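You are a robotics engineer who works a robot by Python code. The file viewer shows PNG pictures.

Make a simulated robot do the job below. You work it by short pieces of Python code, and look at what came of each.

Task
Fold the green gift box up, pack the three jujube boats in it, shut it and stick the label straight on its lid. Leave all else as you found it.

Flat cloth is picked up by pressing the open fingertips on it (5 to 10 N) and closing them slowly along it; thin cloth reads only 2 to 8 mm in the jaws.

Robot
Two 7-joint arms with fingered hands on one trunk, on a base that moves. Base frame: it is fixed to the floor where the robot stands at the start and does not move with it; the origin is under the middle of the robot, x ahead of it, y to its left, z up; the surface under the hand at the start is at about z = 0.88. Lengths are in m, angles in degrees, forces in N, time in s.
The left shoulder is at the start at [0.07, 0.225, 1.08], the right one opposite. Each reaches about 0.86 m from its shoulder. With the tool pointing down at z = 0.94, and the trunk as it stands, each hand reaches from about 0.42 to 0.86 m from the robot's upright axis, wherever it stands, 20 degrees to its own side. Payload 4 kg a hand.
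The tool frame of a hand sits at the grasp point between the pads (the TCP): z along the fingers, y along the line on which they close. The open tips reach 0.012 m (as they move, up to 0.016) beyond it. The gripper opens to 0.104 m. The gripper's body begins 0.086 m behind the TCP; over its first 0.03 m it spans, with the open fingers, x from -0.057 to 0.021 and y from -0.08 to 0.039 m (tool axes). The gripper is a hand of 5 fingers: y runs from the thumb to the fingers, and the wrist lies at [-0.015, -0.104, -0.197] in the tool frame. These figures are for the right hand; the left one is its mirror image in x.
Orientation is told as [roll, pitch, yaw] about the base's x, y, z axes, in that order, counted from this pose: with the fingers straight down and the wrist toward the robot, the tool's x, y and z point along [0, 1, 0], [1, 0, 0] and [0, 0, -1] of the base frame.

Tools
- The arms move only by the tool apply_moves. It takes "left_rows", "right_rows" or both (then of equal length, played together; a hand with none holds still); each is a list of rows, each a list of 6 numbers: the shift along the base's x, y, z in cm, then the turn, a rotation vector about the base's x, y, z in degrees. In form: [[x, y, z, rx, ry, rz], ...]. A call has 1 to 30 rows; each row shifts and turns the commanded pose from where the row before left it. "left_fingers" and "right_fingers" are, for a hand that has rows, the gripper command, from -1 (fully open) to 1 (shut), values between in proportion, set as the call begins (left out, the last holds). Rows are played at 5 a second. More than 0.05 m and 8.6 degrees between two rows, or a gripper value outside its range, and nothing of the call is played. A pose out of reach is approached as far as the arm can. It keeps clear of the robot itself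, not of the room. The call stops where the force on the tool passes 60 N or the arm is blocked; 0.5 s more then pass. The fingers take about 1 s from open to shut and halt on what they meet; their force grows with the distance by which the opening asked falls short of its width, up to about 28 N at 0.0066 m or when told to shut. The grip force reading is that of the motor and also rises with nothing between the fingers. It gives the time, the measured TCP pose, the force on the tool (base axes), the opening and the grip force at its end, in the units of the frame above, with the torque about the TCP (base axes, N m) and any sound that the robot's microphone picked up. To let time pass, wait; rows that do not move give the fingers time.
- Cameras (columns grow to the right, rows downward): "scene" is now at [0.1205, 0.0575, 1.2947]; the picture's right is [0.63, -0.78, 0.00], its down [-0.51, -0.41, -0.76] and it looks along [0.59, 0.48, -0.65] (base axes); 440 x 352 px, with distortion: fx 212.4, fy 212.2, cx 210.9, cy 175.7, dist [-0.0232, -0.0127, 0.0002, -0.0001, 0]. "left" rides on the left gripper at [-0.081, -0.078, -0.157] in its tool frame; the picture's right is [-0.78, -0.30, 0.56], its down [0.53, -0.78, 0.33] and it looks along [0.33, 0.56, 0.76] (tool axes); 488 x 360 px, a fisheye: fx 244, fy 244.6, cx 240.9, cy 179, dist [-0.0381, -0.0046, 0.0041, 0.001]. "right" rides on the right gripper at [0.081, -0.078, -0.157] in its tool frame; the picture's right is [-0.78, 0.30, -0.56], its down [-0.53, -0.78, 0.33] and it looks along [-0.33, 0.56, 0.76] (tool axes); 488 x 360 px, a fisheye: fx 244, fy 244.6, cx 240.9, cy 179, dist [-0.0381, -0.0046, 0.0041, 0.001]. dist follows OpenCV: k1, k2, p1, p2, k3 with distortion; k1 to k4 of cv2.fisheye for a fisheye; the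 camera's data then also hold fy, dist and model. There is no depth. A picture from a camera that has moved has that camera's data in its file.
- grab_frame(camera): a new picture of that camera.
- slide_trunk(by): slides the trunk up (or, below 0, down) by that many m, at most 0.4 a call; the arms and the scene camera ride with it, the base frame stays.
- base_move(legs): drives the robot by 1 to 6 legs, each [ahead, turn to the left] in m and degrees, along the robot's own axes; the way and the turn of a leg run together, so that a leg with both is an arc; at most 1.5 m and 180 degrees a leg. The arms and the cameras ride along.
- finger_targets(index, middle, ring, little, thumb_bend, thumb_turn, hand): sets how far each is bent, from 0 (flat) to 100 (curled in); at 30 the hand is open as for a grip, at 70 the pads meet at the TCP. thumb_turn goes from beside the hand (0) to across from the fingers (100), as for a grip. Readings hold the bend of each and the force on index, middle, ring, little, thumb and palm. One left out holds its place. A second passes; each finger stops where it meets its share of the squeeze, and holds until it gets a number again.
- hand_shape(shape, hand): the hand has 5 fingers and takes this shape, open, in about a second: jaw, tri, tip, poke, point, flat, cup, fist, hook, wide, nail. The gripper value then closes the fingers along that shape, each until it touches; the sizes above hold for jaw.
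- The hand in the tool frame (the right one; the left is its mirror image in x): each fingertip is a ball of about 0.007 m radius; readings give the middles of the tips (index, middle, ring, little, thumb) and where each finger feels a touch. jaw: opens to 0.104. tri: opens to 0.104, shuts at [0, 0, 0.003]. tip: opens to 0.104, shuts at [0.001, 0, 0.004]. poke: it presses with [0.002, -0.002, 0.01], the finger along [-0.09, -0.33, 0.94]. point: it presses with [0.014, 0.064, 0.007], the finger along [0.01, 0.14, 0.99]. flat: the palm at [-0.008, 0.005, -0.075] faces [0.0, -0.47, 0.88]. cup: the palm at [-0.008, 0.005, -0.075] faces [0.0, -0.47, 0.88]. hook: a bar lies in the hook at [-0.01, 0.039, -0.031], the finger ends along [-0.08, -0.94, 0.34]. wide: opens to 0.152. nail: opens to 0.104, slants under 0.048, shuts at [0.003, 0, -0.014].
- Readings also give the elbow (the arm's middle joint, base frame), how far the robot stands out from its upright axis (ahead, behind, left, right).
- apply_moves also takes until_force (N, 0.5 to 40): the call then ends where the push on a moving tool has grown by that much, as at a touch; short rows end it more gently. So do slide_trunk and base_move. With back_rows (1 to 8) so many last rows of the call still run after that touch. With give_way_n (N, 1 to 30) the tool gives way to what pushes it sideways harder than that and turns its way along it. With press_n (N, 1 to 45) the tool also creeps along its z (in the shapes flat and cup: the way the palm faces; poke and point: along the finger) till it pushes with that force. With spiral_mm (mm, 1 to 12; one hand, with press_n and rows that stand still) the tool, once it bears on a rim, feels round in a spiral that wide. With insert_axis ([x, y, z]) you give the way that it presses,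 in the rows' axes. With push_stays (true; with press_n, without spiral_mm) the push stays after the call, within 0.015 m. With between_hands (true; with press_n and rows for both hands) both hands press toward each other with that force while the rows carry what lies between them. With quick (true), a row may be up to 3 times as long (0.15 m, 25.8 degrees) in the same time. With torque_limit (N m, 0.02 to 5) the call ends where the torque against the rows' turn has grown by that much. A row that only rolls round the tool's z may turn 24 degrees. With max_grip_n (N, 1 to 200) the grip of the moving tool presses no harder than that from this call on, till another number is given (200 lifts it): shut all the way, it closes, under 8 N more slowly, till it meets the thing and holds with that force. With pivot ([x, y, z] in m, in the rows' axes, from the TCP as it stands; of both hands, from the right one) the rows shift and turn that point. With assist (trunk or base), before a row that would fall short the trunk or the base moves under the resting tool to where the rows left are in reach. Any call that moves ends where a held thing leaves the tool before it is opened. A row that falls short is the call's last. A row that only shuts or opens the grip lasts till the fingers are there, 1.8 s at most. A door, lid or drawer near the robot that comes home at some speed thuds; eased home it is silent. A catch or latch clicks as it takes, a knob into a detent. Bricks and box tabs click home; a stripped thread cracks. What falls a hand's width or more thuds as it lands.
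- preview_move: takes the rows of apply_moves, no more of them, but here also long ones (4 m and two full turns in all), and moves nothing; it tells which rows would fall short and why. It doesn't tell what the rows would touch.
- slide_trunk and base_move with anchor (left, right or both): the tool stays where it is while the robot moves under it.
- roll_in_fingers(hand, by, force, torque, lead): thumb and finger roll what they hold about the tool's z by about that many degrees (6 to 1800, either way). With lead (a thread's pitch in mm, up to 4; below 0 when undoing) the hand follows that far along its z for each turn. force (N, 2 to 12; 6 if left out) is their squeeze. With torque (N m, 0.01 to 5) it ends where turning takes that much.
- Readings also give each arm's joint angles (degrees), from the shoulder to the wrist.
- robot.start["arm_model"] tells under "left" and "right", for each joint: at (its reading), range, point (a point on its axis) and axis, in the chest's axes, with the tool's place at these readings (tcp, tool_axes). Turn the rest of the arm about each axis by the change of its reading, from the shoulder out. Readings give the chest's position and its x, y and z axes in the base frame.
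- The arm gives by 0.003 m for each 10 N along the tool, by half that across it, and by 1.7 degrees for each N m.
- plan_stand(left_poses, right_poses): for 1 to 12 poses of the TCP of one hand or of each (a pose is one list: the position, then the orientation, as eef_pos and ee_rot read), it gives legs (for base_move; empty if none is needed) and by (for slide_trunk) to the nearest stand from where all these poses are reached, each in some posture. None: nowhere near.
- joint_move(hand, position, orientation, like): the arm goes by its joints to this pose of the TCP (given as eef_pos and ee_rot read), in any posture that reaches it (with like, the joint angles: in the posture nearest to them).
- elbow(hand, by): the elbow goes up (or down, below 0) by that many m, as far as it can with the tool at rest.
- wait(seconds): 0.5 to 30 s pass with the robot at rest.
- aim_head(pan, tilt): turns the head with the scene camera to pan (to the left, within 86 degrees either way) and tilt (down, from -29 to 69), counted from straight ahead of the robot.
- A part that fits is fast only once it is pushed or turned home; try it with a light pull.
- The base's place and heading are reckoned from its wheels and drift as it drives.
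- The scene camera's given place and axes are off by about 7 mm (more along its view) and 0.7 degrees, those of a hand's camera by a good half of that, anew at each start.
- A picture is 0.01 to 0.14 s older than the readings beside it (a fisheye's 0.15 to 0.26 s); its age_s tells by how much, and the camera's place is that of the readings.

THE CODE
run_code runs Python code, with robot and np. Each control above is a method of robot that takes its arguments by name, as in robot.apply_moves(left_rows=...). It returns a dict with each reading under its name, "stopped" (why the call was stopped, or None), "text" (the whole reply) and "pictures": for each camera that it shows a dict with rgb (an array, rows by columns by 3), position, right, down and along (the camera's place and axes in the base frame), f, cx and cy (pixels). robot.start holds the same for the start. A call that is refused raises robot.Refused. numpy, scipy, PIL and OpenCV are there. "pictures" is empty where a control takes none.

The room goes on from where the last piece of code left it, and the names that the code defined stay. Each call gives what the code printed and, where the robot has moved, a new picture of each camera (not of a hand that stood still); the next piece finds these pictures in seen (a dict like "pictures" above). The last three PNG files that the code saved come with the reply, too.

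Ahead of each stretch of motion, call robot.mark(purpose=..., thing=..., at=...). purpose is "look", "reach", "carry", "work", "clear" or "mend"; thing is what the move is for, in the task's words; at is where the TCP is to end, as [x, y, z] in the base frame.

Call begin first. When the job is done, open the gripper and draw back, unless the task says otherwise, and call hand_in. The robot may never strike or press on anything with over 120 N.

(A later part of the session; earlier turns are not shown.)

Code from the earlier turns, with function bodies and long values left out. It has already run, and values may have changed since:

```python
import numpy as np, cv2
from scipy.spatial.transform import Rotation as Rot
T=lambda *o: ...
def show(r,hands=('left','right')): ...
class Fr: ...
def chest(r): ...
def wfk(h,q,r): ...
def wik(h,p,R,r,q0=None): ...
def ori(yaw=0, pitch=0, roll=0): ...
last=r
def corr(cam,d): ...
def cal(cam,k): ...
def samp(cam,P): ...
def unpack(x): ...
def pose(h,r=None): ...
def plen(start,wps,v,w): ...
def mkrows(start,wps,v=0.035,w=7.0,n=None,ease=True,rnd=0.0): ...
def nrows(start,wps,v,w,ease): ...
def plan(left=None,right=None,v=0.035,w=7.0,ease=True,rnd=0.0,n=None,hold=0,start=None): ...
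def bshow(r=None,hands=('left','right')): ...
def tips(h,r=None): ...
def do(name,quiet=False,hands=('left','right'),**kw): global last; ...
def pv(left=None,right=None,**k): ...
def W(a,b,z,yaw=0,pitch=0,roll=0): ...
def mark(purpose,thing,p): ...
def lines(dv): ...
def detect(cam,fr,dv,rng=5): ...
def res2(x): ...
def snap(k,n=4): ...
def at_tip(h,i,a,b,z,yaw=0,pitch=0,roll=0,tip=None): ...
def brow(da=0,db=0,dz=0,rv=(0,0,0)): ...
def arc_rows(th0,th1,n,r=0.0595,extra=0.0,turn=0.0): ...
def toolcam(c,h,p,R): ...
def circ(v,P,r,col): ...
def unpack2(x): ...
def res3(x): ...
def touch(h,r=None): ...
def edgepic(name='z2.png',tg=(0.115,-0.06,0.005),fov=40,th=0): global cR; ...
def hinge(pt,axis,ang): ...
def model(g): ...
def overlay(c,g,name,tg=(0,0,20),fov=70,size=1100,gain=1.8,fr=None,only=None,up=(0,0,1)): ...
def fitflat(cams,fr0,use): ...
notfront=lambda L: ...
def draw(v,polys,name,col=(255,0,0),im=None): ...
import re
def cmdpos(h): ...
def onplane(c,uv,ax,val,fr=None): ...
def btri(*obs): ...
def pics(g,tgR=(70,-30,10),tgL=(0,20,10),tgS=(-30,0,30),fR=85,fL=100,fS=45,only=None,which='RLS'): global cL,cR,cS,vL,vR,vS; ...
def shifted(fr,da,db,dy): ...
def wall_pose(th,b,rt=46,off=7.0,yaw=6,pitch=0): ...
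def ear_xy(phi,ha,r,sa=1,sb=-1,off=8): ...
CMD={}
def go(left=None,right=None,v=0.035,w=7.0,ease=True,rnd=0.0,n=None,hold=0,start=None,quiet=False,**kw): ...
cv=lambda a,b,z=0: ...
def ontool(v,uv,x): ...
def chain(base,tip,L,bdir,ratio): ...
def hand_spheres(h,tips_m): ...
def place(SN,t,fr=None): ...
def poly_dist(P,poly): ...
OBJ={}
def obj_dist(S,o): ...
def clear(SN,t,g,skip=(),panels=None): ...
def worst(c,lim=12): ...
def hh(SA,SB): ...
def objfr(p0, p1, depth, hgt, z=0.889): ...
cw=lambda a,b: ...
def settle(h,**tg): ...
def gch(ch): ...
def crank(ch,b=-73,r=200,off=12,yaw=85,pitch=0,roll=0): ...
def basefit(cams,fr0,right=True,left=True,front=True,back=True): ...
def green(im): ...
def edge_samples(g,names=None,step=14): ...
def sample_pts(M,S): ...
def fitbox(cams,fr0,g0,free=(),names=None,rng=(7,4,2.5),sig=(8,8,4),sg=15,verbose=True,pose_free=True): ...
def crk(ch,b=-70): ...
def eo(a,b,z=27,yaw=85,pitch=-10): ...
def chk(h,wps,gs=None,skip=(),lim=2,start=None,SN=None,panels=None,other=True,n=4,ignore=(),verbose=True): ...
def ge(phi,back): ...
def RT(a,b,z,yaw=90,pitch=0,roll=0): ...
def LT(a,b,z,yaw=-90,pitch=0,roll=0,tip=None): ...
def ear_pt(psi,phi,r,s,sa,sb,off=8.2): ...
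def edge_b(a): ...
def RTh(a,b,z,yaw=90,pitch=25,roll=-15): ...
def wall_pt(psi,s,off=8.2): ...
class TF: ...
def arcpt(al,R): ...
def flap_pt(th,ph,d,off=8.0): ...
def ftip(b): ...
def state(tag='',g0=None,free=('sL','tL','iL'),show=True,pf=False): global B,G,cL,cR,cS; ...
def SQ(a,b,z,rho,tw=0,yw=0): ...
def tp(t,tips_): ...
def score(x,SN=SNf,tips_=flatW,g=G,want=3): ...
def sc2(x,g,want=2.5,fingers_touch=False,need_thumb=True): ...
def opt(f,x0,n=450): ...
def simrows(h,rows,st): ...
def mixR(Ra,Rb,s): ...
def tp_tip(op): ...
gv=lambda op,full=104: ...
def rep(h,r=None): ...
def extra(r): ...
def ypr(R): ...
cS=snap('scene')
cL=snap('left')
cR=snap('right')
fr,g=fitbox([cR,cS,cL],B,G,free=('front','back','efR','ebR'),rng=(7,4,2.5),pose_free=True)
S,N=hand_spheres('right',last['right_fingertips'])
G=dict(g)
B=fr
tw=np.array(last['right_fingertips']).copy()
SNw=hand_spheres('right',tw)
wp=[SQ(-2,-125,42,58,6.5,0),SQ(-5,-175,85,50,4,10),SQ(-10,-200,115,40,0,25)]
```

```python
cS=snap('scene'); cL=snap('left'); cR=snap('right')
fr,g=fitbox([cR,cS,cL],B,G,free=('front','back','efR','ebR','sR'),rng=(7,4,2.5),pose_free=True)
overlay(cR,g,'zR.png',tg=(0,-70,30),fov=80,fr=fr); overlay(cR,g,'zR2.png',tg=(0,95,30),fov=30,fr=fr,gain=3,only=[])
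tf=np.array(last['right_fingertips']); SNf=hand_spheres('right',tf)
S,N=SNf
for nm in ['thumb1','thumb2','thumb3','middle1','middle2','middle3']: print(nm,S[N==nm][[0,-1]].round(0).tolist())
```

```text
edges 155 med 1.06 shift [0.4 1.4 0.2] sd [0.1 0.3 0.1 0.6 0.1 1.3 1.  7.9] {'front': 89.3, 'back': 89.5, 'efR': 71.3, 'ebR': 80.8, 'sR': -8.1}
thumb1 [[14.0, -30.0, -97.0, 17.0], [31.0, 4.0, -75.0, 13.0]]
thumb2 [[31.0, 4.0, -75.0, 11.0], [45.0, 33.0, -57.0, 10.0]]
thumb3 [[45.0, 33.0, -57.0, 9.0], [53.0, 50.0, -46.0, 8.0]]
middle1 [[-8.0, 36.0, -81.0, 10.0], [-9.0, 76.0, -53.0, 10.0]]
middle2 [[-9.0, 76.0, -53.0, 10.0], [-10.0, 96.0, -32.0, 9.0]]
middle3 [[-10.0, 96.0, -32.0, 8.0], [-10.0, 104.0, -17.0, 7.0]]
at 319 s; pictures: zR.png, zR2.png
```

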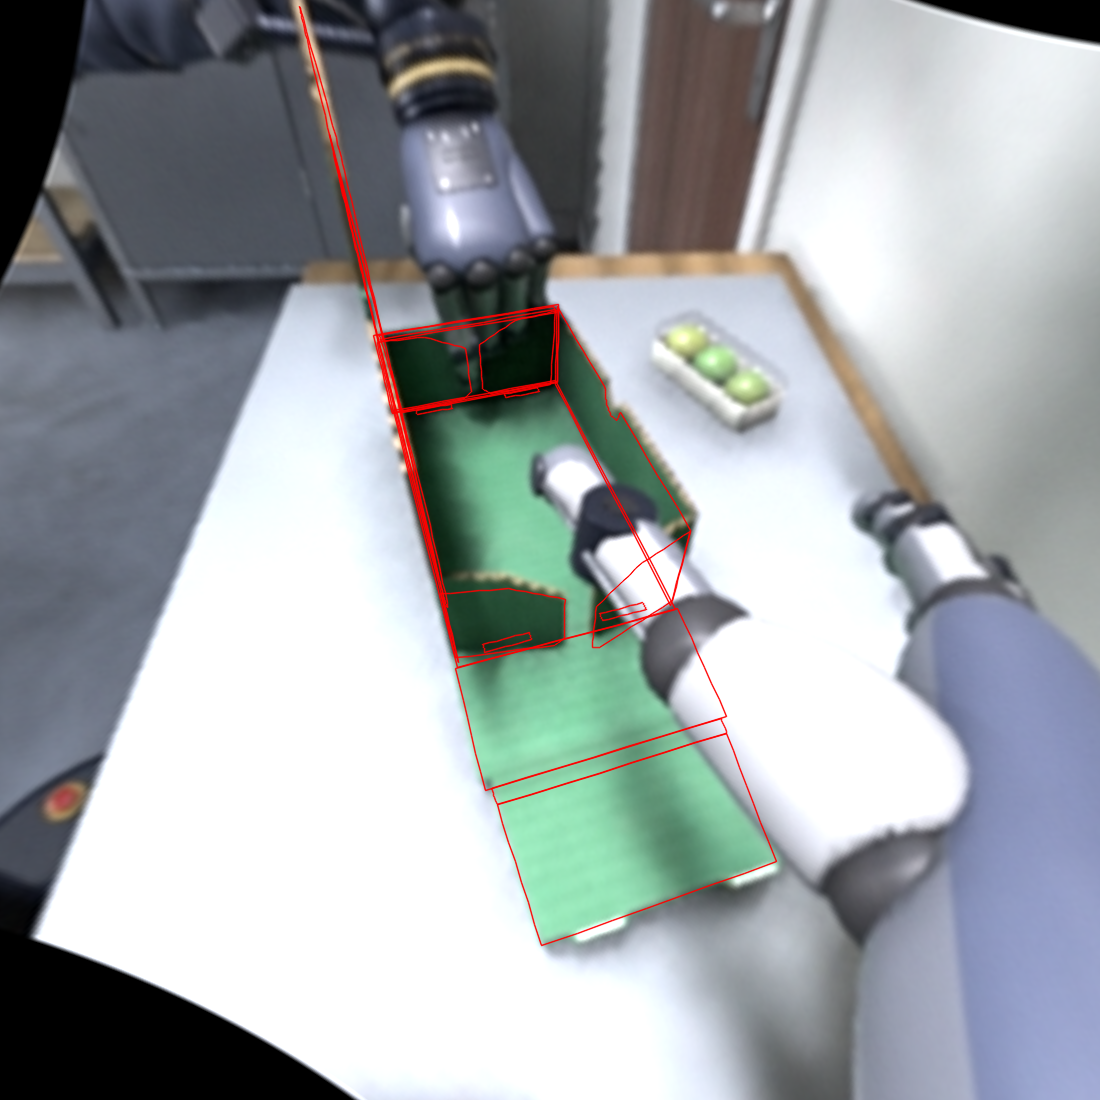

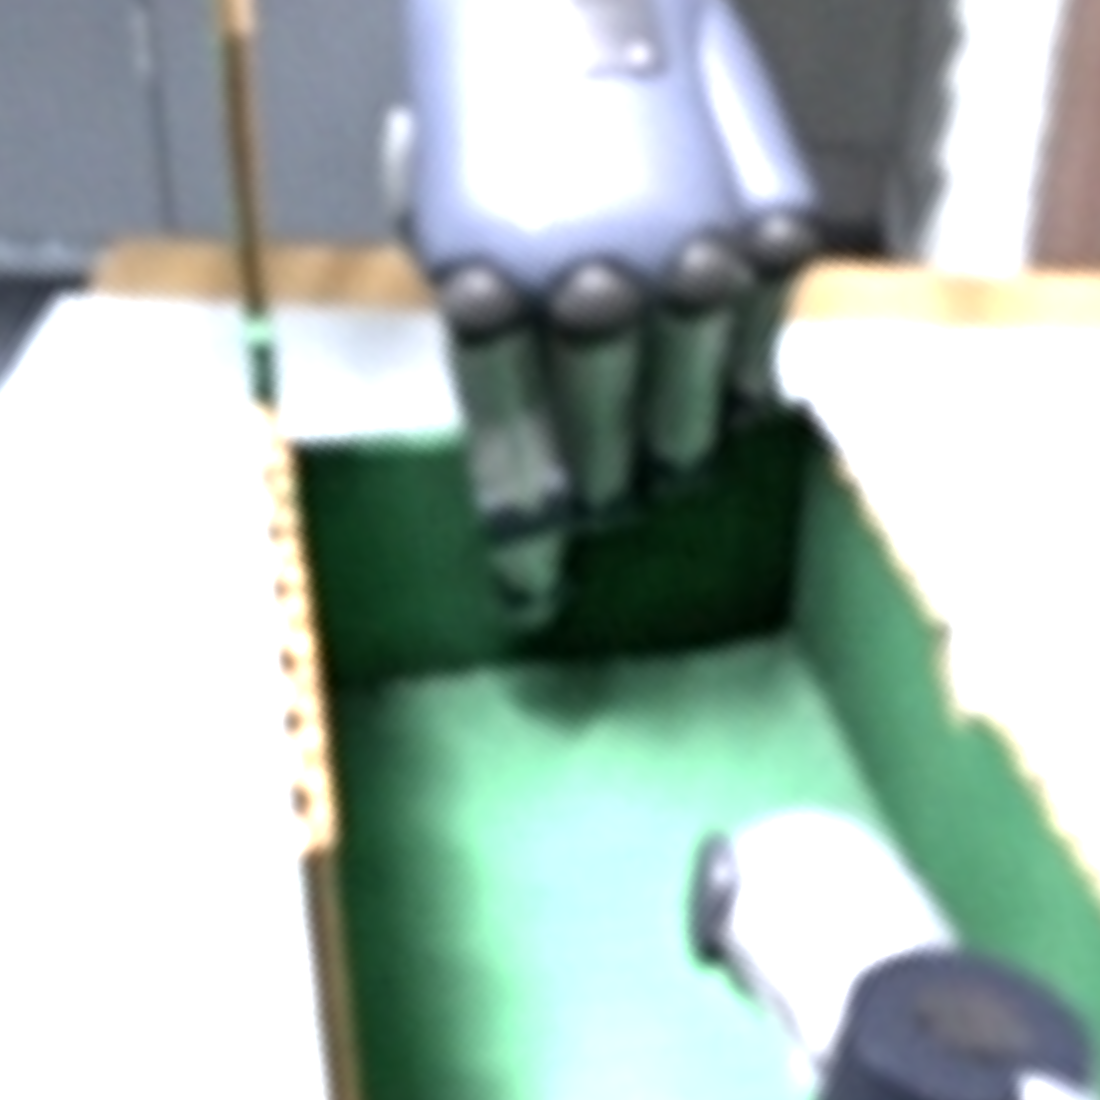

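```python
B=shifted(B,0.4,0.7,0.1); G.update(front=89.3,back=89.4,efR=73,ebR=78,sR=0)
tm=tf[1].copy()
def RF(a,b,z,pitch,yaw=90,roll=0): return at_tip('right',1,a,b,z,yaw,pitch,roll,tip=tm)
PIV=lambda: B.w(np.array([0,104.8,-2.7])/1000)
def tiltp(t,deg):   # right end up for deg>0
    Rr=Rot.from_rotvec(-B.R[:,0]*np.radians(deg)).as_matrix(); return (PIV()+Rr@(t[0]-PIV()),Rr@t[1])
print((B.l(tiltp((B.w(np.array([0,-.229,0])),np.eye(3)),17)[0])*1000).round(0))
pA=RF(2,-254,86,-14)
p0=pose('right'); mid=(0.5*(p0[0]+pA[0])+[0,0,0.008],mixR(p0[1],pA[1],0.5))
print(chk('right',[mid,pA],G,SN=SNf,n=6)); print(pv(right=[mid,pA])['text'][:200])
for tl_,b,z,pt,th in [(17,-254,86,-14,0),(17,-200,76,-14,0),(10,-196,76,-14,20),(0,-188,70,-14,36),(0,-165,92,-16,52),(0,-135,104,-18,70),(0,-112,107,-20,88)]:
    p=RF(2,b,z,pt); c1=clear(SNf,p,G,(),None); c2=clear(SNf,tiltp(p,-tl_),dict(G,sR=th),(),None)
    print(tl_,b,z,{k:round(v[0],1) for k,v in c1.items() if k in OBJ and v[0]<45},{k:(round(v[0],1),v[1]) for k,v in c2.items() if k not in OBJ and v[0]<25})
pl=pose('left'); SNl=hand_spheres('left',last['left_fingertips'])
print({k:v for k,v in clear(SNl,tiltp(pl,17),G,(),None).items() if k in OBJ and v[0]<60})
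print(pv(left=[tiltp(pl,17)])['text'][:100])
```

```text
[  -0. -214.   97.]
clear {}
True
every row is in reach
right fingertips at the last pose, as now bent (base frame): [[0.614, 0.123, 0.985], [0.632, 0.14, 0.98], [0.656, 0.138, 0.982], [0.684, 0.123, 0.991], [0.591, 0.064, 0.996]]
every row is in reach
right fingertips at the last pose, as now bent (base frame): [[0.614, 0.123, 0.985], [0.632, 0.14, 0.98], [0.656, 0.138, 0.982], [0.684, 0.123, 0.991], [0.591, 0.064, 0.996]]
17 -254 86 {'disp': 27.9, 'shelf': 38.2} {}
17 -200 76 {'red': 44.3, 'disp': 31.7} {'iR': (-1.3, 'middle2')}
10 -196 76 {'red': 44.9, 'disp': 32.7} {'iR': (-0.0, 'middle2')}
0 -188 70 {'yellow': 43.2, 'red': 41.2, 'disp': 29.0} {'iR': (-5.2, 'ring3')}
0 -165 92 {'shelf': 44.0} {'iR': (-6.7, 'ring3')}
0 -135 104 {'shelf': 42.8} {'iR': (-7.3, 'middle3')}
0 -112 107 {} {'wR': (21.9, 'thumb3'), 'iR': (-1.7, 'middle3')}
{'table': (15.3, 'thumb3')}
every row is in reach
left fingertips at the last pose, as now bent (base frame): [[0.511, 0.471, 0.903], [0.51, 0.502, 0.962], [0.526, 0.51, 0.963], [0.536, 0.516, 0.967], [0.505, 0.489, 0.896]]
every row is in reach
left fingertips at the last pose, as now bent (base frame): [[0.511, 0.471, 0.
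at 319 s; pictures: scene
```

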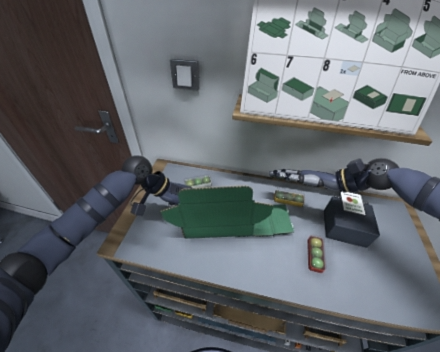

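```python
mark('reach','right side flap of the green gift box',pA)
r=go(right=[mid,pA],v=0.035,w=7.5,quiet=True); rep('right'); print(tips('right')[1])
pl0=pose('left'); pl0=(pl0[0],W(0,0,0,-90,0,0)[1]); CMD['left']=(cmdpos('left')[0],pl0[1])
def lcmd(deg,F):
    t=tiltp(pl0,deg); return (t[0]+B.R@np.array([0,5/28*F,-16/28*F])/1000,t[1])
mark('work','green gift box',tiltp(pl0,17))
r=go(left=[lcmd(1,14),lcmd(6,12),lcmd(12,12),lcmd(17,12)],start='cmd',n=8,quiet=True,left_fingers=1.0,max_grip_n=20)
rep('left'); print(touch('left'),ypr(pose('left')[1]))
```

```text
right tcp [  -7.3 -350.9   48.2] F [-0.  -0.4 -0.3] gap 0.0957 ff [0.0, 0.0, 0.0, 0.0, 0.0, 0.1] stop None
[   2.3 -252.2   92.3]
left tcp [ -4.9 107.6  26.8] F [ 1.9  0.2 10.6] gap 0.008 ff [17.8, 10.7, 0.0, 0.0, 16.3, 0.1] stop None
[(0, 'box', [-6.4, 102.3, 25.4], 'rel', [-0.1, 4.1, -0.9]), (1, 'box', [3.0, 116.2, 58.6], 'rel', [0.4, -11.9, -25.4]), (4, 'box', [-5.5, 110.2, 23.8], 'rel', [0.4, -5.4, 2.1])] [-91. -17.   0.]
at 324 s; pictures: scene, right, left
```

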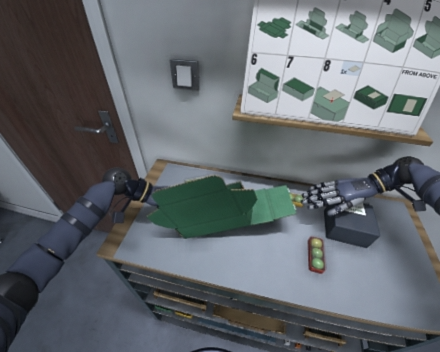

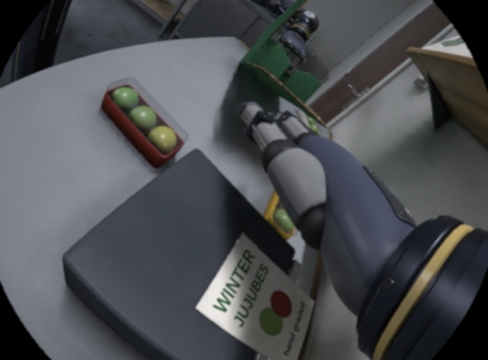

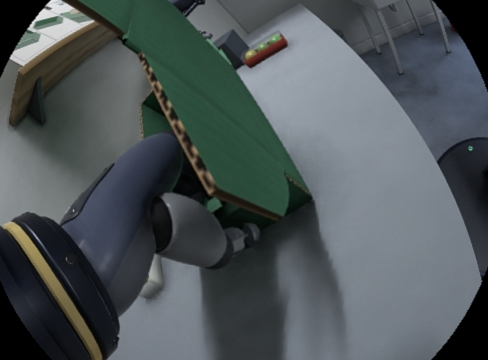

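```python
import copy
def tiltF(fr,deg):
    f=copy.copy(fr); t=tiltp((fr.o,fr.R),deg); f.o=t[0]; f.R=t[1]; return f
cS=snap('scene'); cR=snap('right',8); cLab1=cR
for d in (17,):
    overlay(cS,G,'zS.png',tg=(0,-100,60),fov=55,gain=1.4,size=1000,fr=tiltF(B,d)); overlay(cR,G,'zR.png',tg=(0,-150,20),fov=60,fr=tiltF(B,d))
print(tips('right'))
```

```text
[[ -16.8 -264.2   94.6]
 [   5.2 -252.7   90.9]
 [  27.4 -262.9   93.9]
 [  49.2 -287.5  100. ]
 [ -45.3 -307.9  106.2]]
at 324 s; pictures: zS.png, zR.png
```

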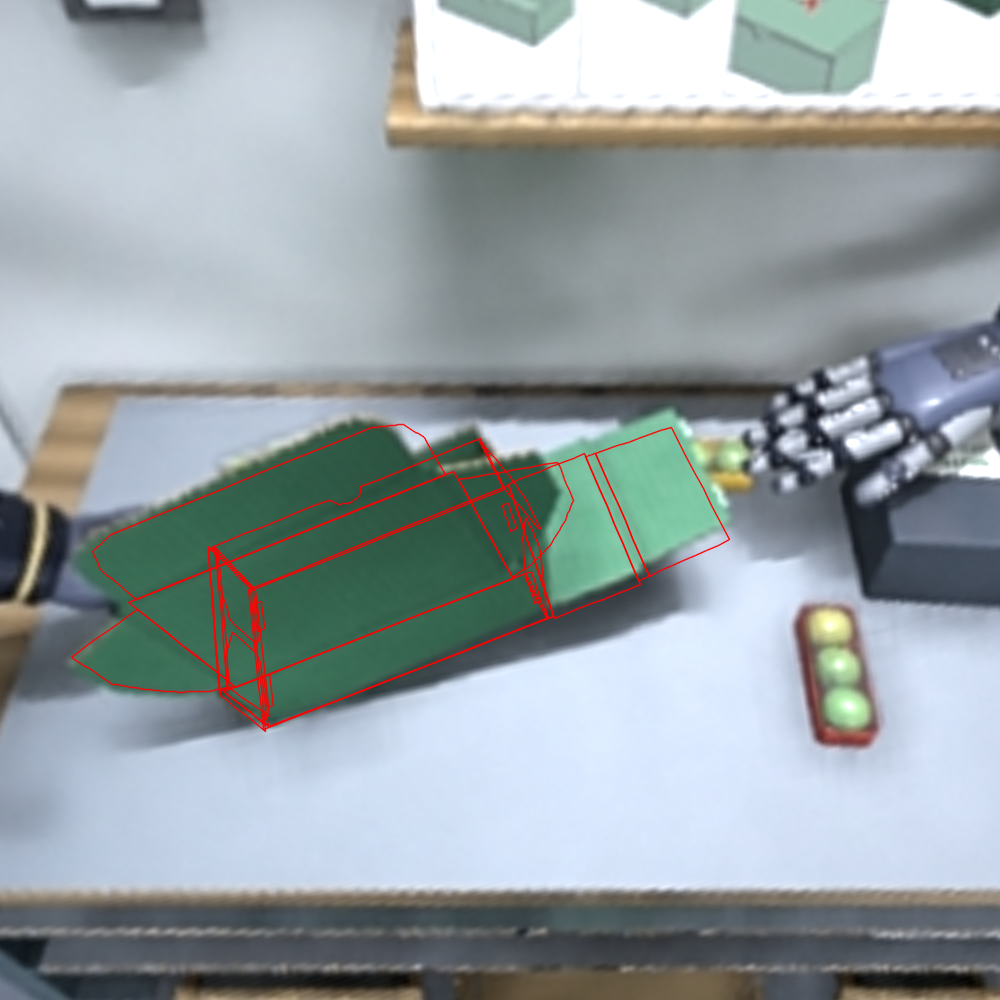

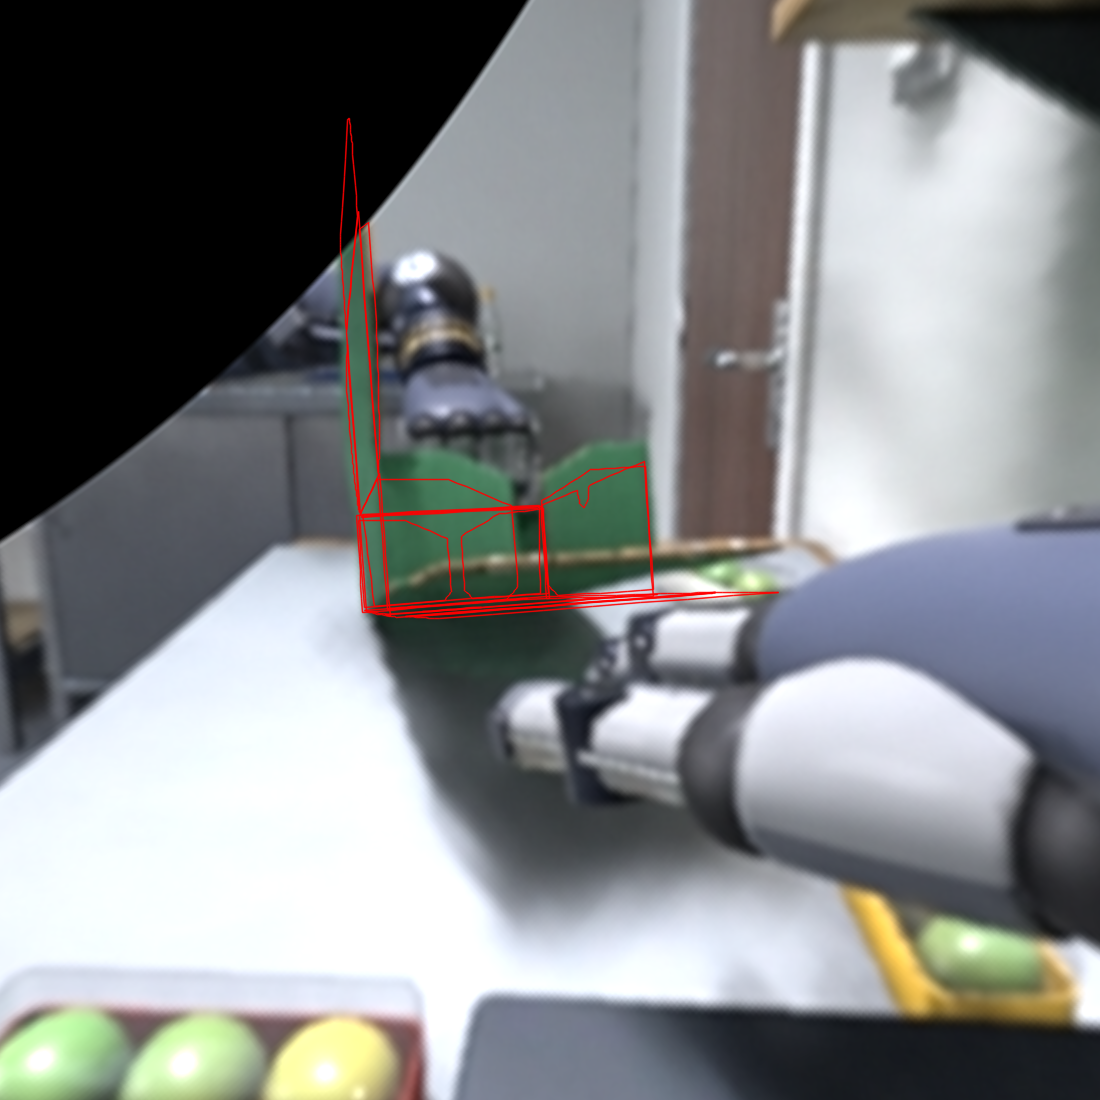

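```python
p1=RF(2,-183,77,-14)
if chk('right',[p1],G,SN=SNf,ignore=tuple(model(G).keys())):
    mark('reach','right side flap of the green gift box',p1)
    r=go(right=[p1],v=0.025,quiet=True); rep('right')
    mark('work','right side flap of the green gift box',pl0)
    r=go(left=[lcmd(12,18),lcmd(5,22),lcmd(-2,22)],start='cmd',n=9,quiet=True)
    rep('left'); rep('right'); print(tips('right')[1],touch('right'),touch('left'))
```

```text
clear {}
right tcp [ -10.4 -279.9   37.6] F [ 0.8 -0.3  0.3] gap 0.0957 ff [0.0, 0.0, 0.0, 0.0, 0.0, 0.1] stop None
left tcp [-5.1 99.4 23.9] F [ 0.5  4.  21.3] gap 0.009 ff [23.1, 0.1, 0.1, 0.0, 22.9, 0.0] stop None
right tcp [ -12.1 -279.2   38.3] F [ 0.5 -0.1 -0.2] gap 0.0957 ff [0.0, 0.7, 0.1, 0.0, 0.0, 0.0] stop None
[  -2.4 -180.2   82.1] [(1, 'box', [-3.3, -191.8, 97.9], 'rel', [-0.9, -11.6, 15.8])] [(0, 'box', [-6.4, 96.6, 21.1], 'rel', [0.8, 4.8, -0.8]), (4, 'box', [-5.5, 106.5, 22.2], 'rel', [0.5, -4.1, 0.6])]
at 328 s; pictures: scene, right, left
```

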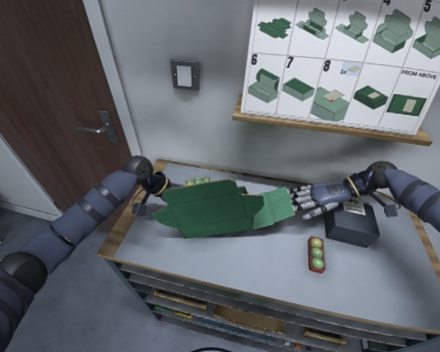

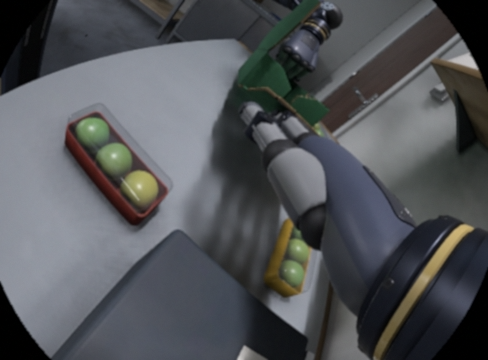

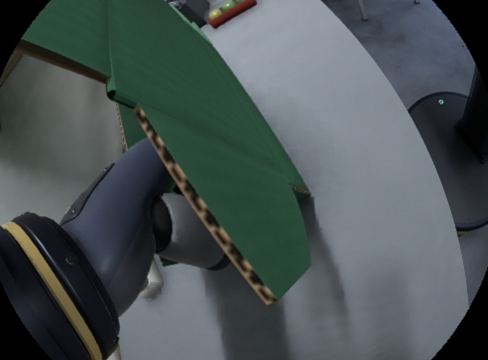

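```python
cS=snap('scene'); cR=snap('right'); cL=snap('left')
d=12
g=dict(G,sR=22)
overlay(cS,g,'zS.png',tg=(0,-50,60),fov=55,gain=1.4,size=1000,fr=tiltF(B,d)); overlay(cR,g,'zR.png',tg=(0,-110,40),fov=70,fr=tiltF(B,d)); overlay(cL,g,'zL.png',tg=(-40,100,60),fov=100,fr=tiltF(B,d))
```

```text
at 328 s; pictures: zS.png, zR.png, zL.png
```

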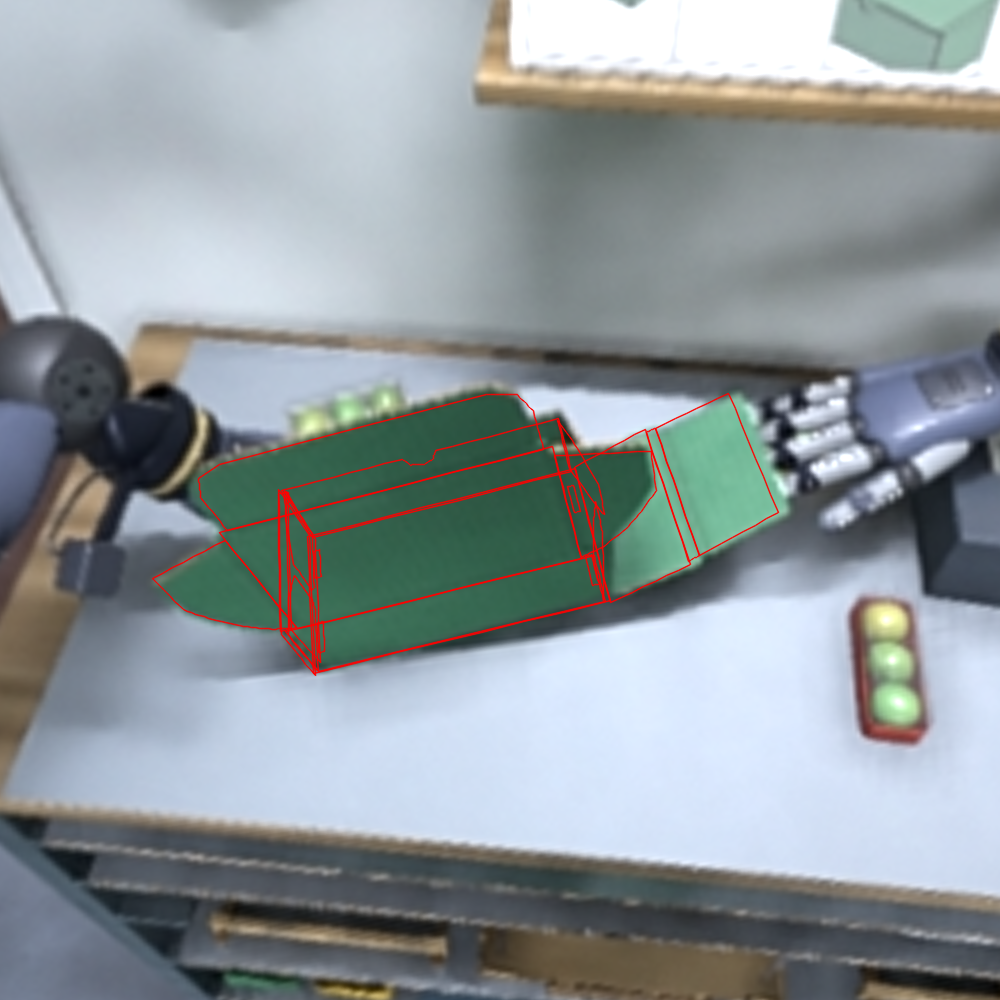

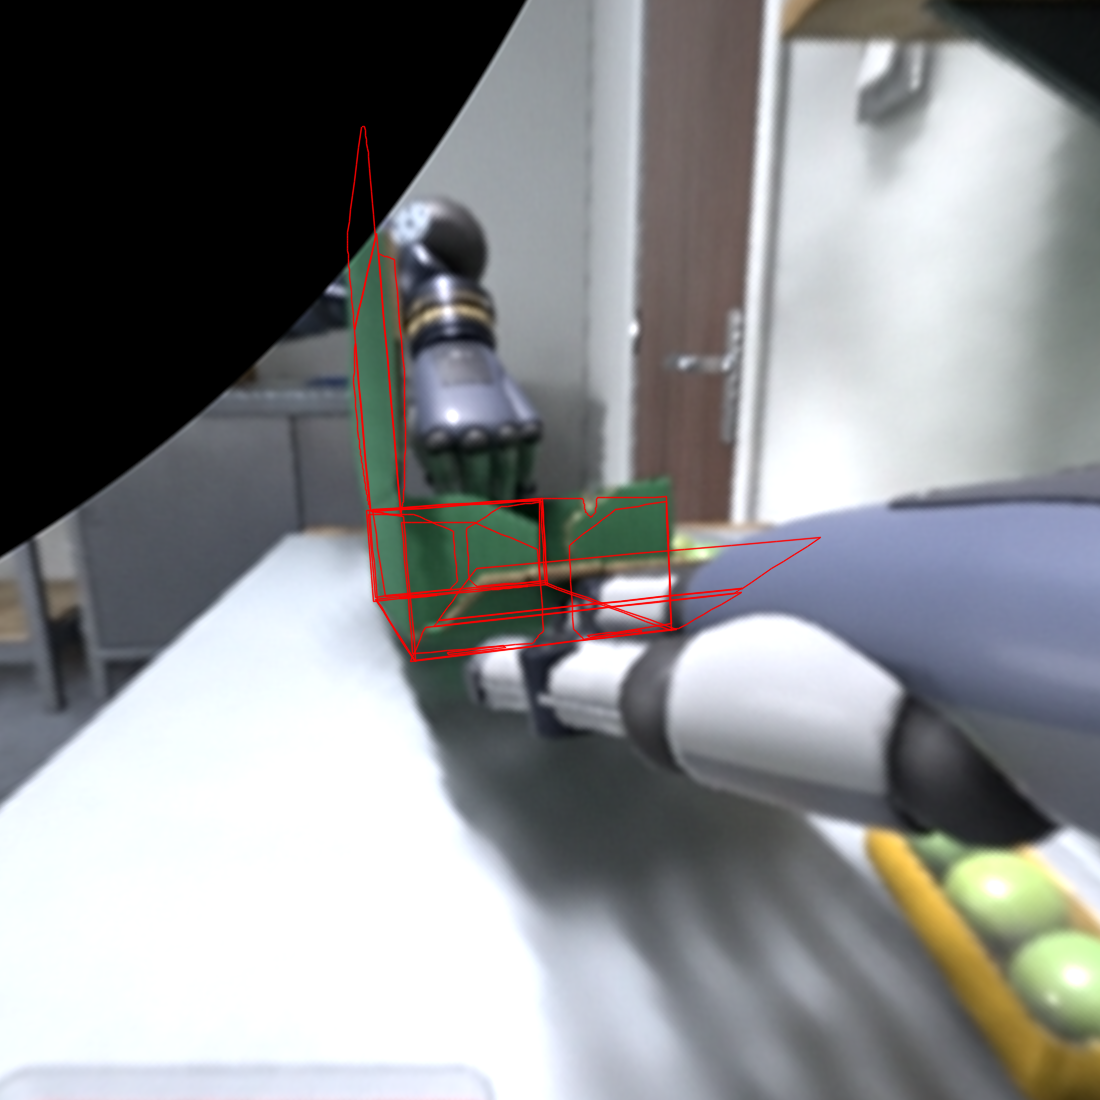

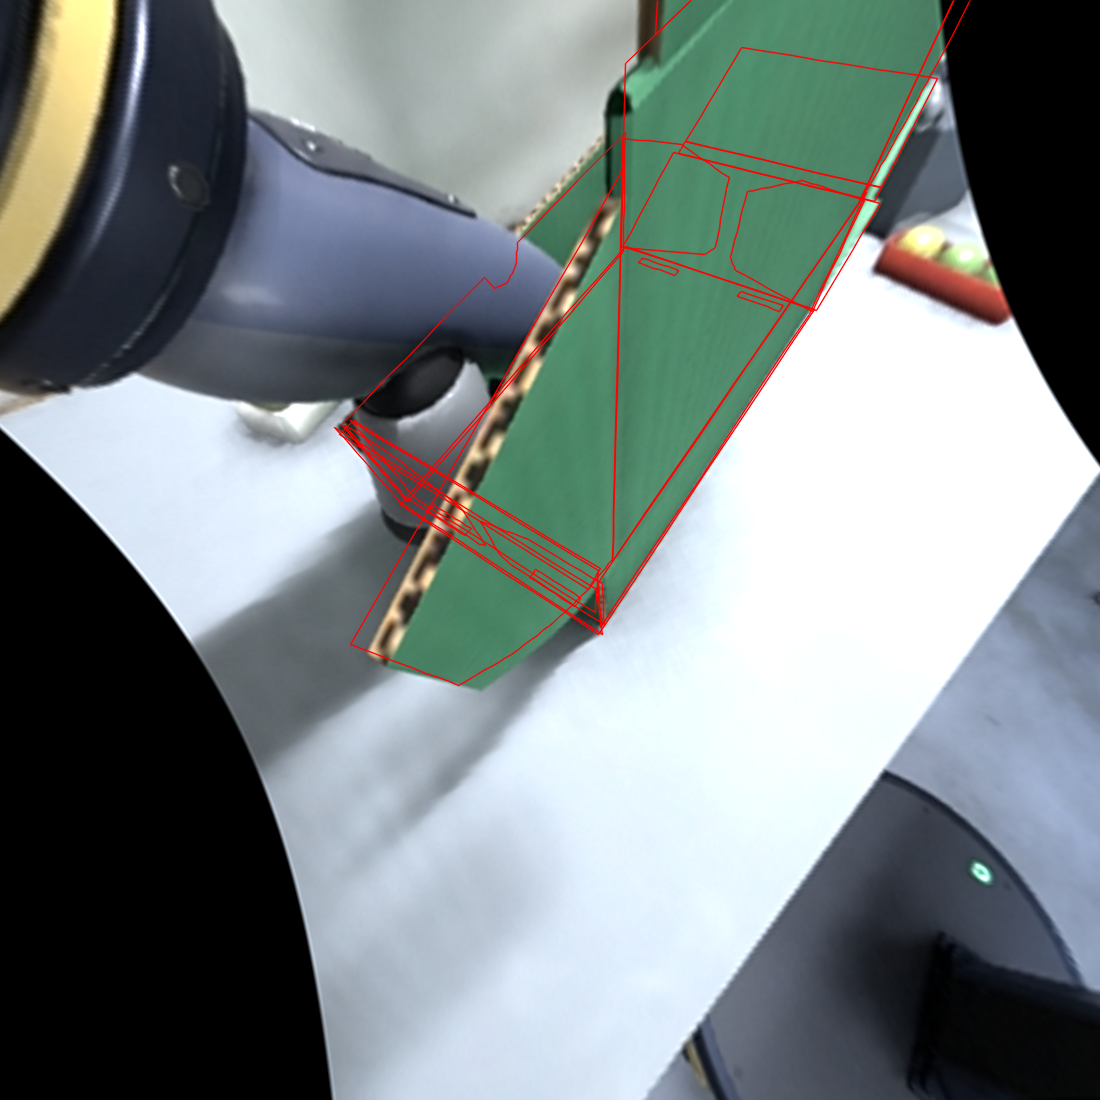

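```python
r=do('apply_moves',quiet=True,left_rows=[brow(db=-2,dz=-1.5),brow(db=-2.5,dz=-1.0),brow(db=-2.5),brow(db=-2)])
rep('left'); rep('right'); print(tips('right')[1],touch('right'),touch('left'))
cS=snap('scene'); cR=snap('right'); cL=snap('left')
d=5; g=dict(G,sR=38)
overlay(cS,g,'zS.png',tg=(0,-50,60),fov=55,gain=1.4,size=1000,fr=tiltF(B,d)); overlay(cR,g,'zR.png',tg=(0,-110,40),fov=70,fr=tiltF(B,d))
```

```text
left tcp [-4.7 94.5 22.6] F [-0.3  9.5 25.1] gap 0.0098 ff [21.5, 0.0, 0.0, 0.0, 26.1, 0.0] stop None
right tcp [ -12.2 -278.7   38.5] F [ 0.8 -1.2 -1.3] gap 0.0957 ff [0.0, 1.6, 0.2, 0.1, 0.1, 0.1] stop None
[  -1.7 -180.4   81.5] [(1, 'box', [-1.6, -177.0, 87.3], 'rel', [0.1, 3.4, 5.8])] [(0, 'box', [-6.4, 95.9, 21.9], 'rel', [0.9, 4.7, -0.8]), (4, 'box', [-5.9, 104.2, 20.8], 'rel', [-0.3, -5.6, 3.0])]
at 330 s; pictures: scene, left, zS.png, zR.png
```

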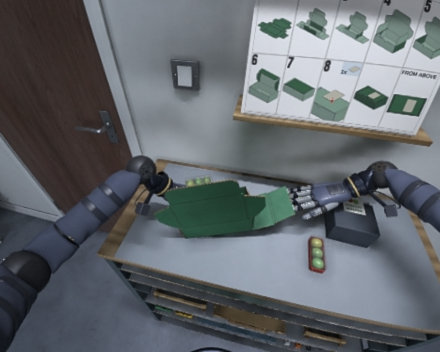

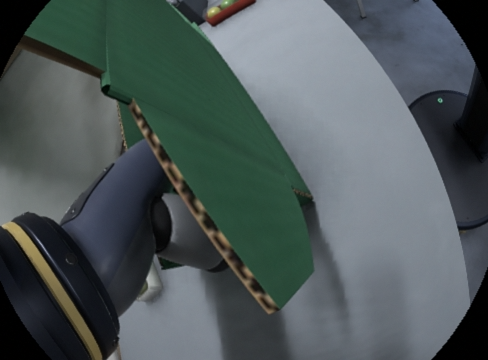

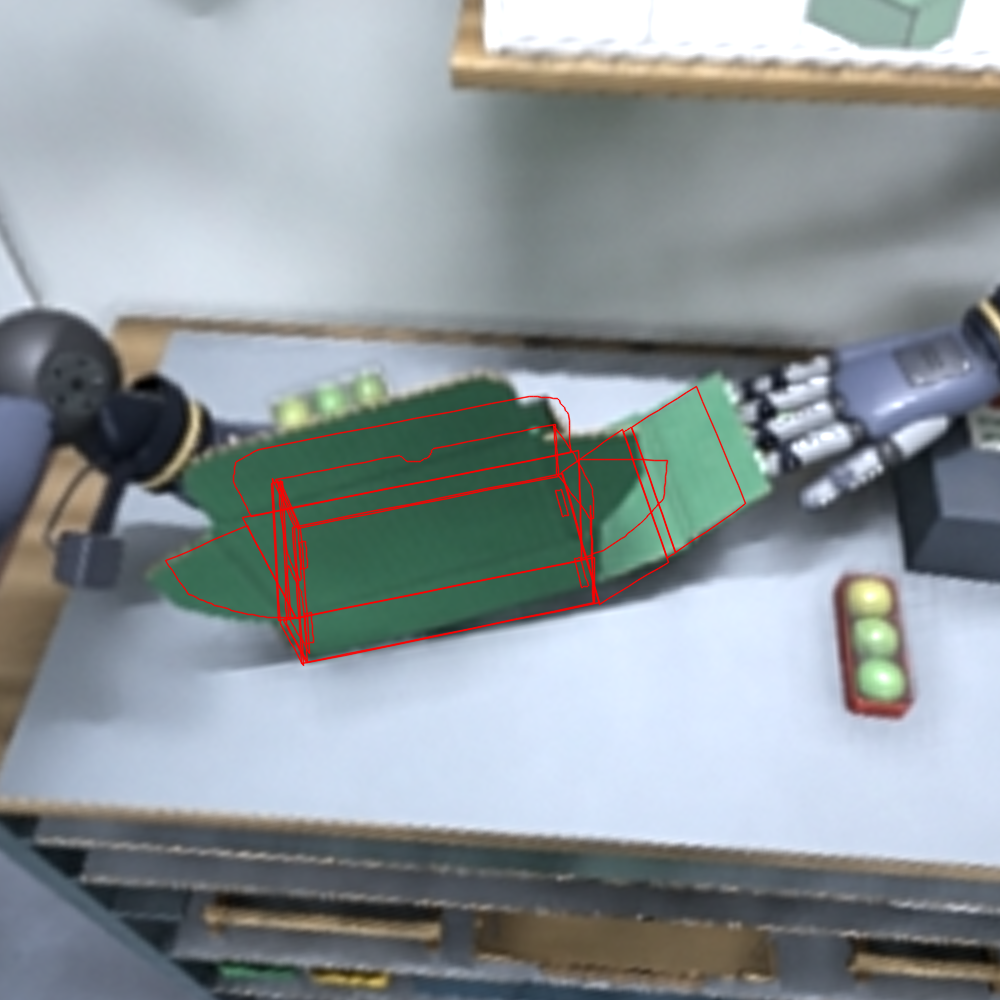

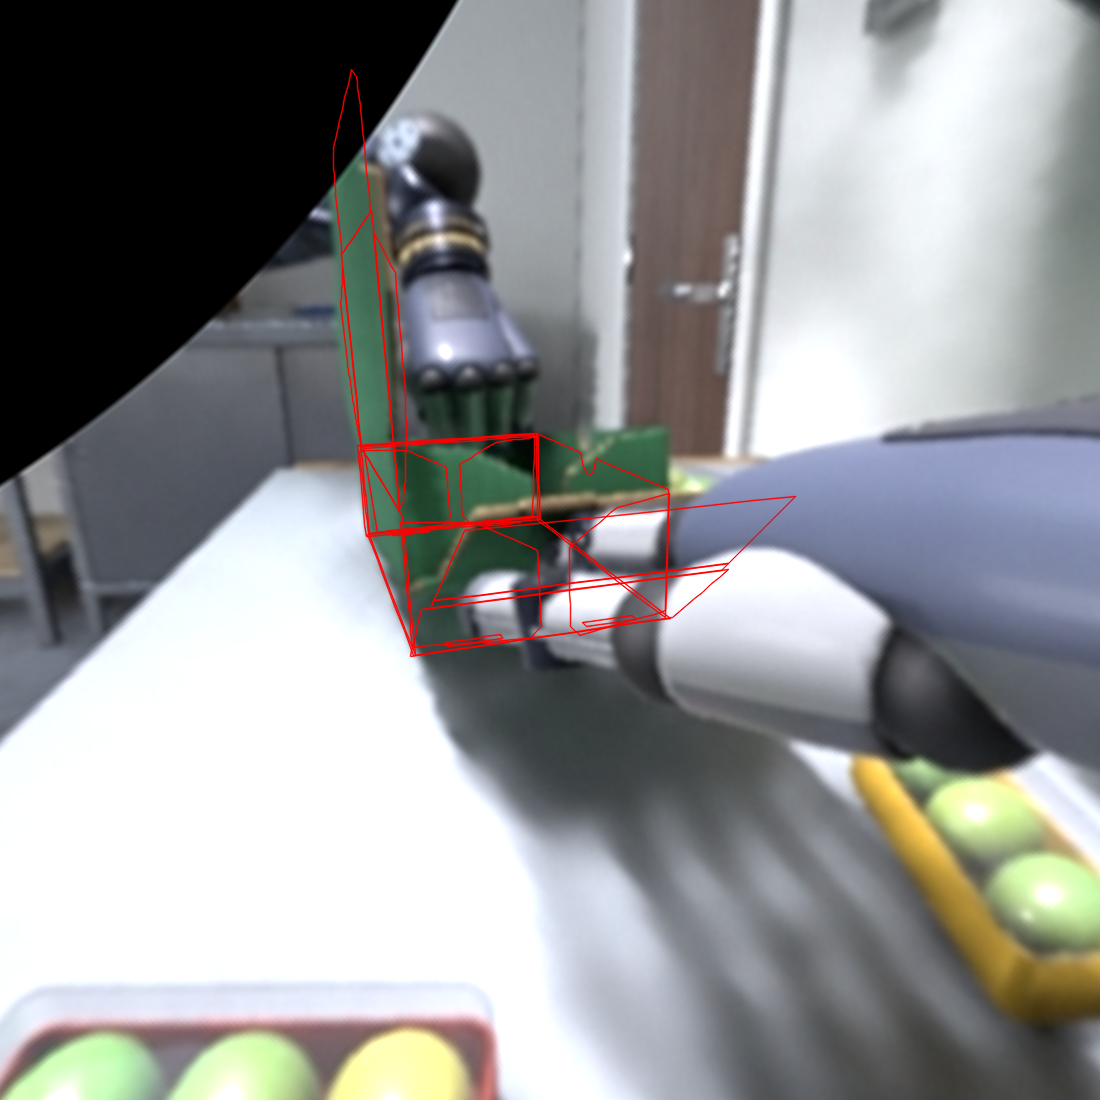

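```python
B2=shifted(B,0,-6.5,0); Bold=B; B=B2
best=None
for d in (12,13,14,15,16):
    try:
        fr_,g_=fitbox([cR,cS,cL],tiltF(B,d),dict(G,sR=16),free=('sR',),rng=(7,4,2.5),pose_free=False,verbose=True)
    except Exception as e: print(e)
d=14.5; g=dict(G,sR=16)
overlay(cS,g,'zS.png',tg=(0,-50,60),fov=55,gain=1.4,size=1000,fr=tiltF(B,d)); overlay(cL,g,'zL.png',tg=(-40,100,60),fov=100,fr=tiltF(B,d))
SNo=hand_spheres('left',tp_tip(104))
for op,b,z in [(10,100,28),(50,90,22),(104,78,16),(104,78,10.5),(104,74,10.5)]:
    c=clear(hand_spheres('left',tp_tip(op)),W(-6,b,z,-90,0,0),G,(),None); print(op,b,z,worst(c,14))
```

```text
edges 191 med 0.83 shift [0. 0. 0.] sd [8.  8.  4.  0.3] {'sR': 19.1}
edges 203 med 0.93 shift [0. 0. 0.] sd [8.  8.  4.  0.3] {'sR': 16.1}
edges 185 med 0.85 shift [0. 0. 0.] sd [8.  8.  4.  0.3] {'sR': 14.6}
edges 161 med 1.17 shift [0. 0. 0.] sd [8.  8.  4.  0.3] {'sR': 11.7}
edges 132 med 1.17 shift [0. 0. 0.] sd [8.  8.  4.  0.5] {'sR': 15.2}
10 100 28 {'iL': (0.2, 'middle2'), 'tL': (0.9, 'middle2'), 'sL': (2.1, 'thumb3'), 'ebL': (3.6, 'index3'), 'efL': (7.6, 'index3')}
50 90 22 {'iL': (-1.1, 'middle2'), 'tL': (-1.0, 'middle2'), 'sL': (3.4, 'middle2'), 'base': (10.5, 'index3'), 'efL': (10.5, 'ring2'), 'table': (13.7, 'index3')}
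104 78 16 {'base': (4.5, 'index3'), 'tL': (7.6, 'ring2'), 'table': (7.7, 'index3'), 'iL': (8.1, 'ring2'), 'sL': (8.6, 'thumb1'), 'efL': (13.5, 'ring2')}
104 78 10.5 {'base': (-1.0, 'index3'), 'table': (2.2, 'index3'), 'tL': (5.5, 'thumb1'), 'sL': (6.1, 'thumb1'), 'iL': (7.1, 'ring2'), 'efL': (11.0, 'ring2'), 'front': (13.5, 'little1')}
104 74 10.5 {'base': (-1.0, 'index3'), 'tL': (2.0, 'thumb1'), 'table': (2.2, 'index3'), 'sL': (2.4, 'thumb1'), 'iL': (7.4, 'thumb1'), 'ebL': (11.1, 'thumb1'), 'front': (13.5, 'little1')}
at 330 s; pictures: zS.png, zL.png
```

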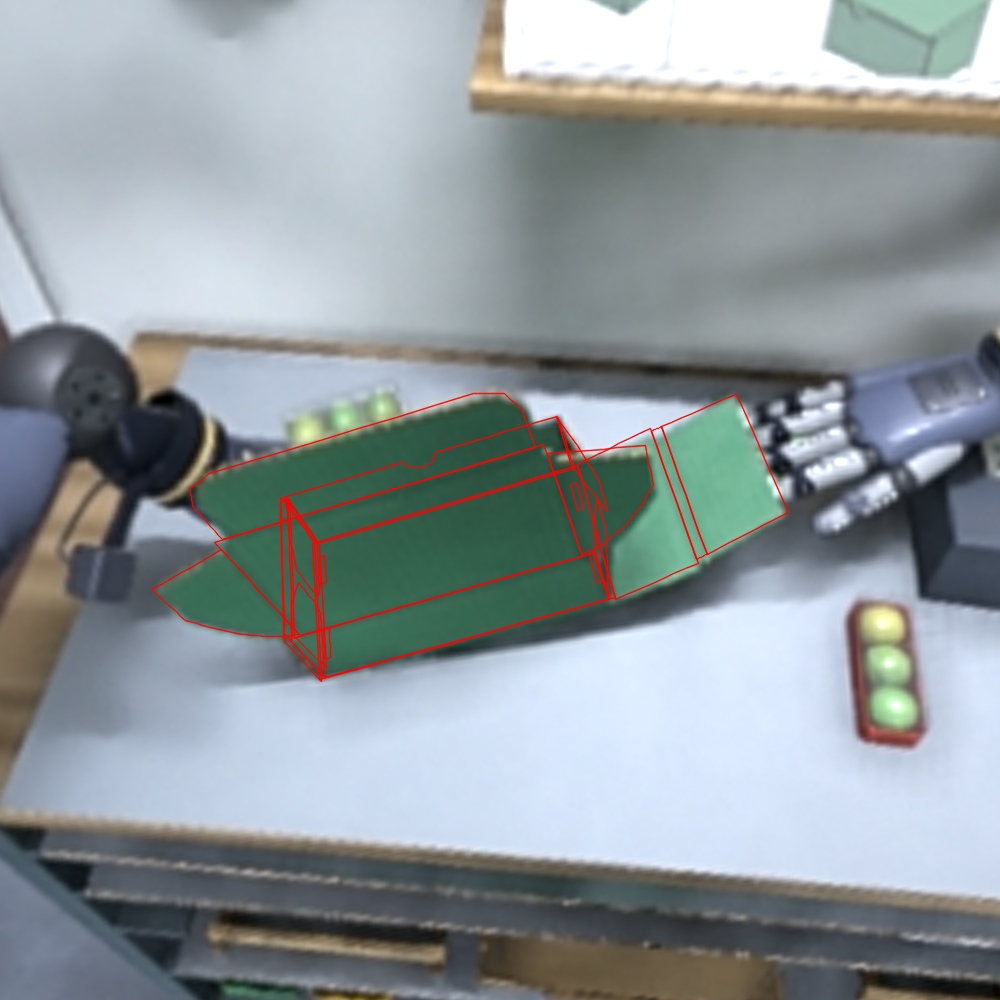

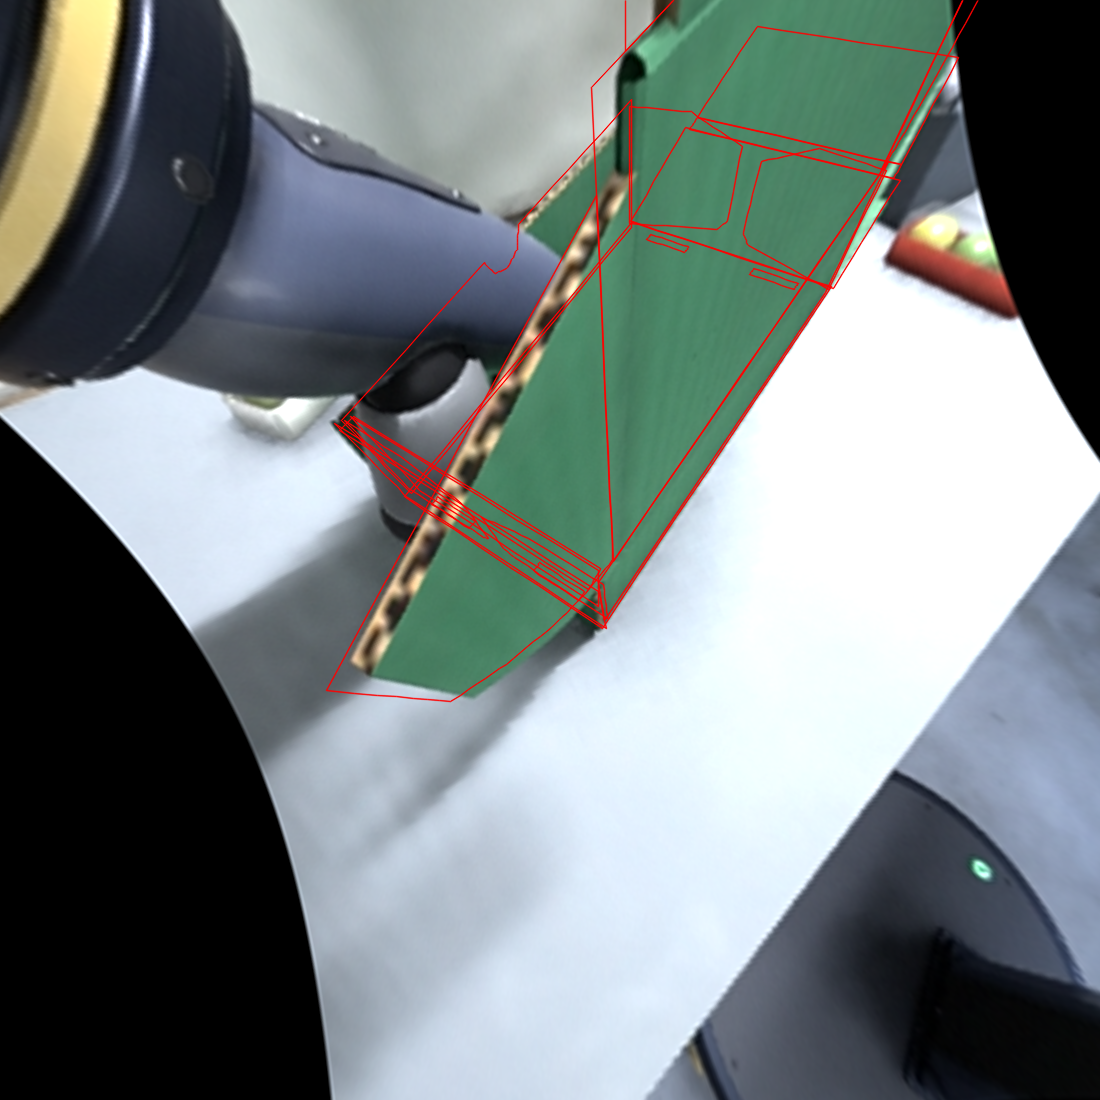

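```python
CMD['left']=(cmdpos('left')[0],pose('left')[1])
T=lambda b,z,d,pt=0: tiltp(W(-6,b,z,-90,pt,0),d)
mark('reach','floor of the green gift box',T(79,13,13.5))
r=go(left=[T(100,26,14)],start='cmd',n=3,quiet=True,max_grip_n=8,left_fingers=1.0); rep('left')
r=go(left=[T(97,29,14.5),T(88,27,14.5),T(80,21,14.5),T(79,14,14.5)],start='cmd',n=7,quiet=True,left_fingers=-1.0,max_grip_n=200); rep('left'); print(tips('left')[[0,4]]); rep('right')
```

```text
left tcp [ -6.  104.5  25.5] F [ 0.3  0.1 -0.6] gap 0.008 ff [6.5, 2.6, 0.0, 0.0, 9.3, 0.1] stop None
left tcp [-7.7 83.2 20.3] F [ 0.6 -0.2  0.5] gap 0.0993 ff [0.0, 0.0, 0.1, 0.0, 0.4, 0.0] stop None
[[ -7.8  26.6  32.2]
 [ -7.8 139.6   3.7]]
right tcp [ -10.  -272.6   36.5] F [-0.5 -0.   0.4] gap 0.0957 ff [0.1, 0.2, 0.0, 0.1, 0.1, 0.0] stop None
at 333 s; pictures: scene, left
```

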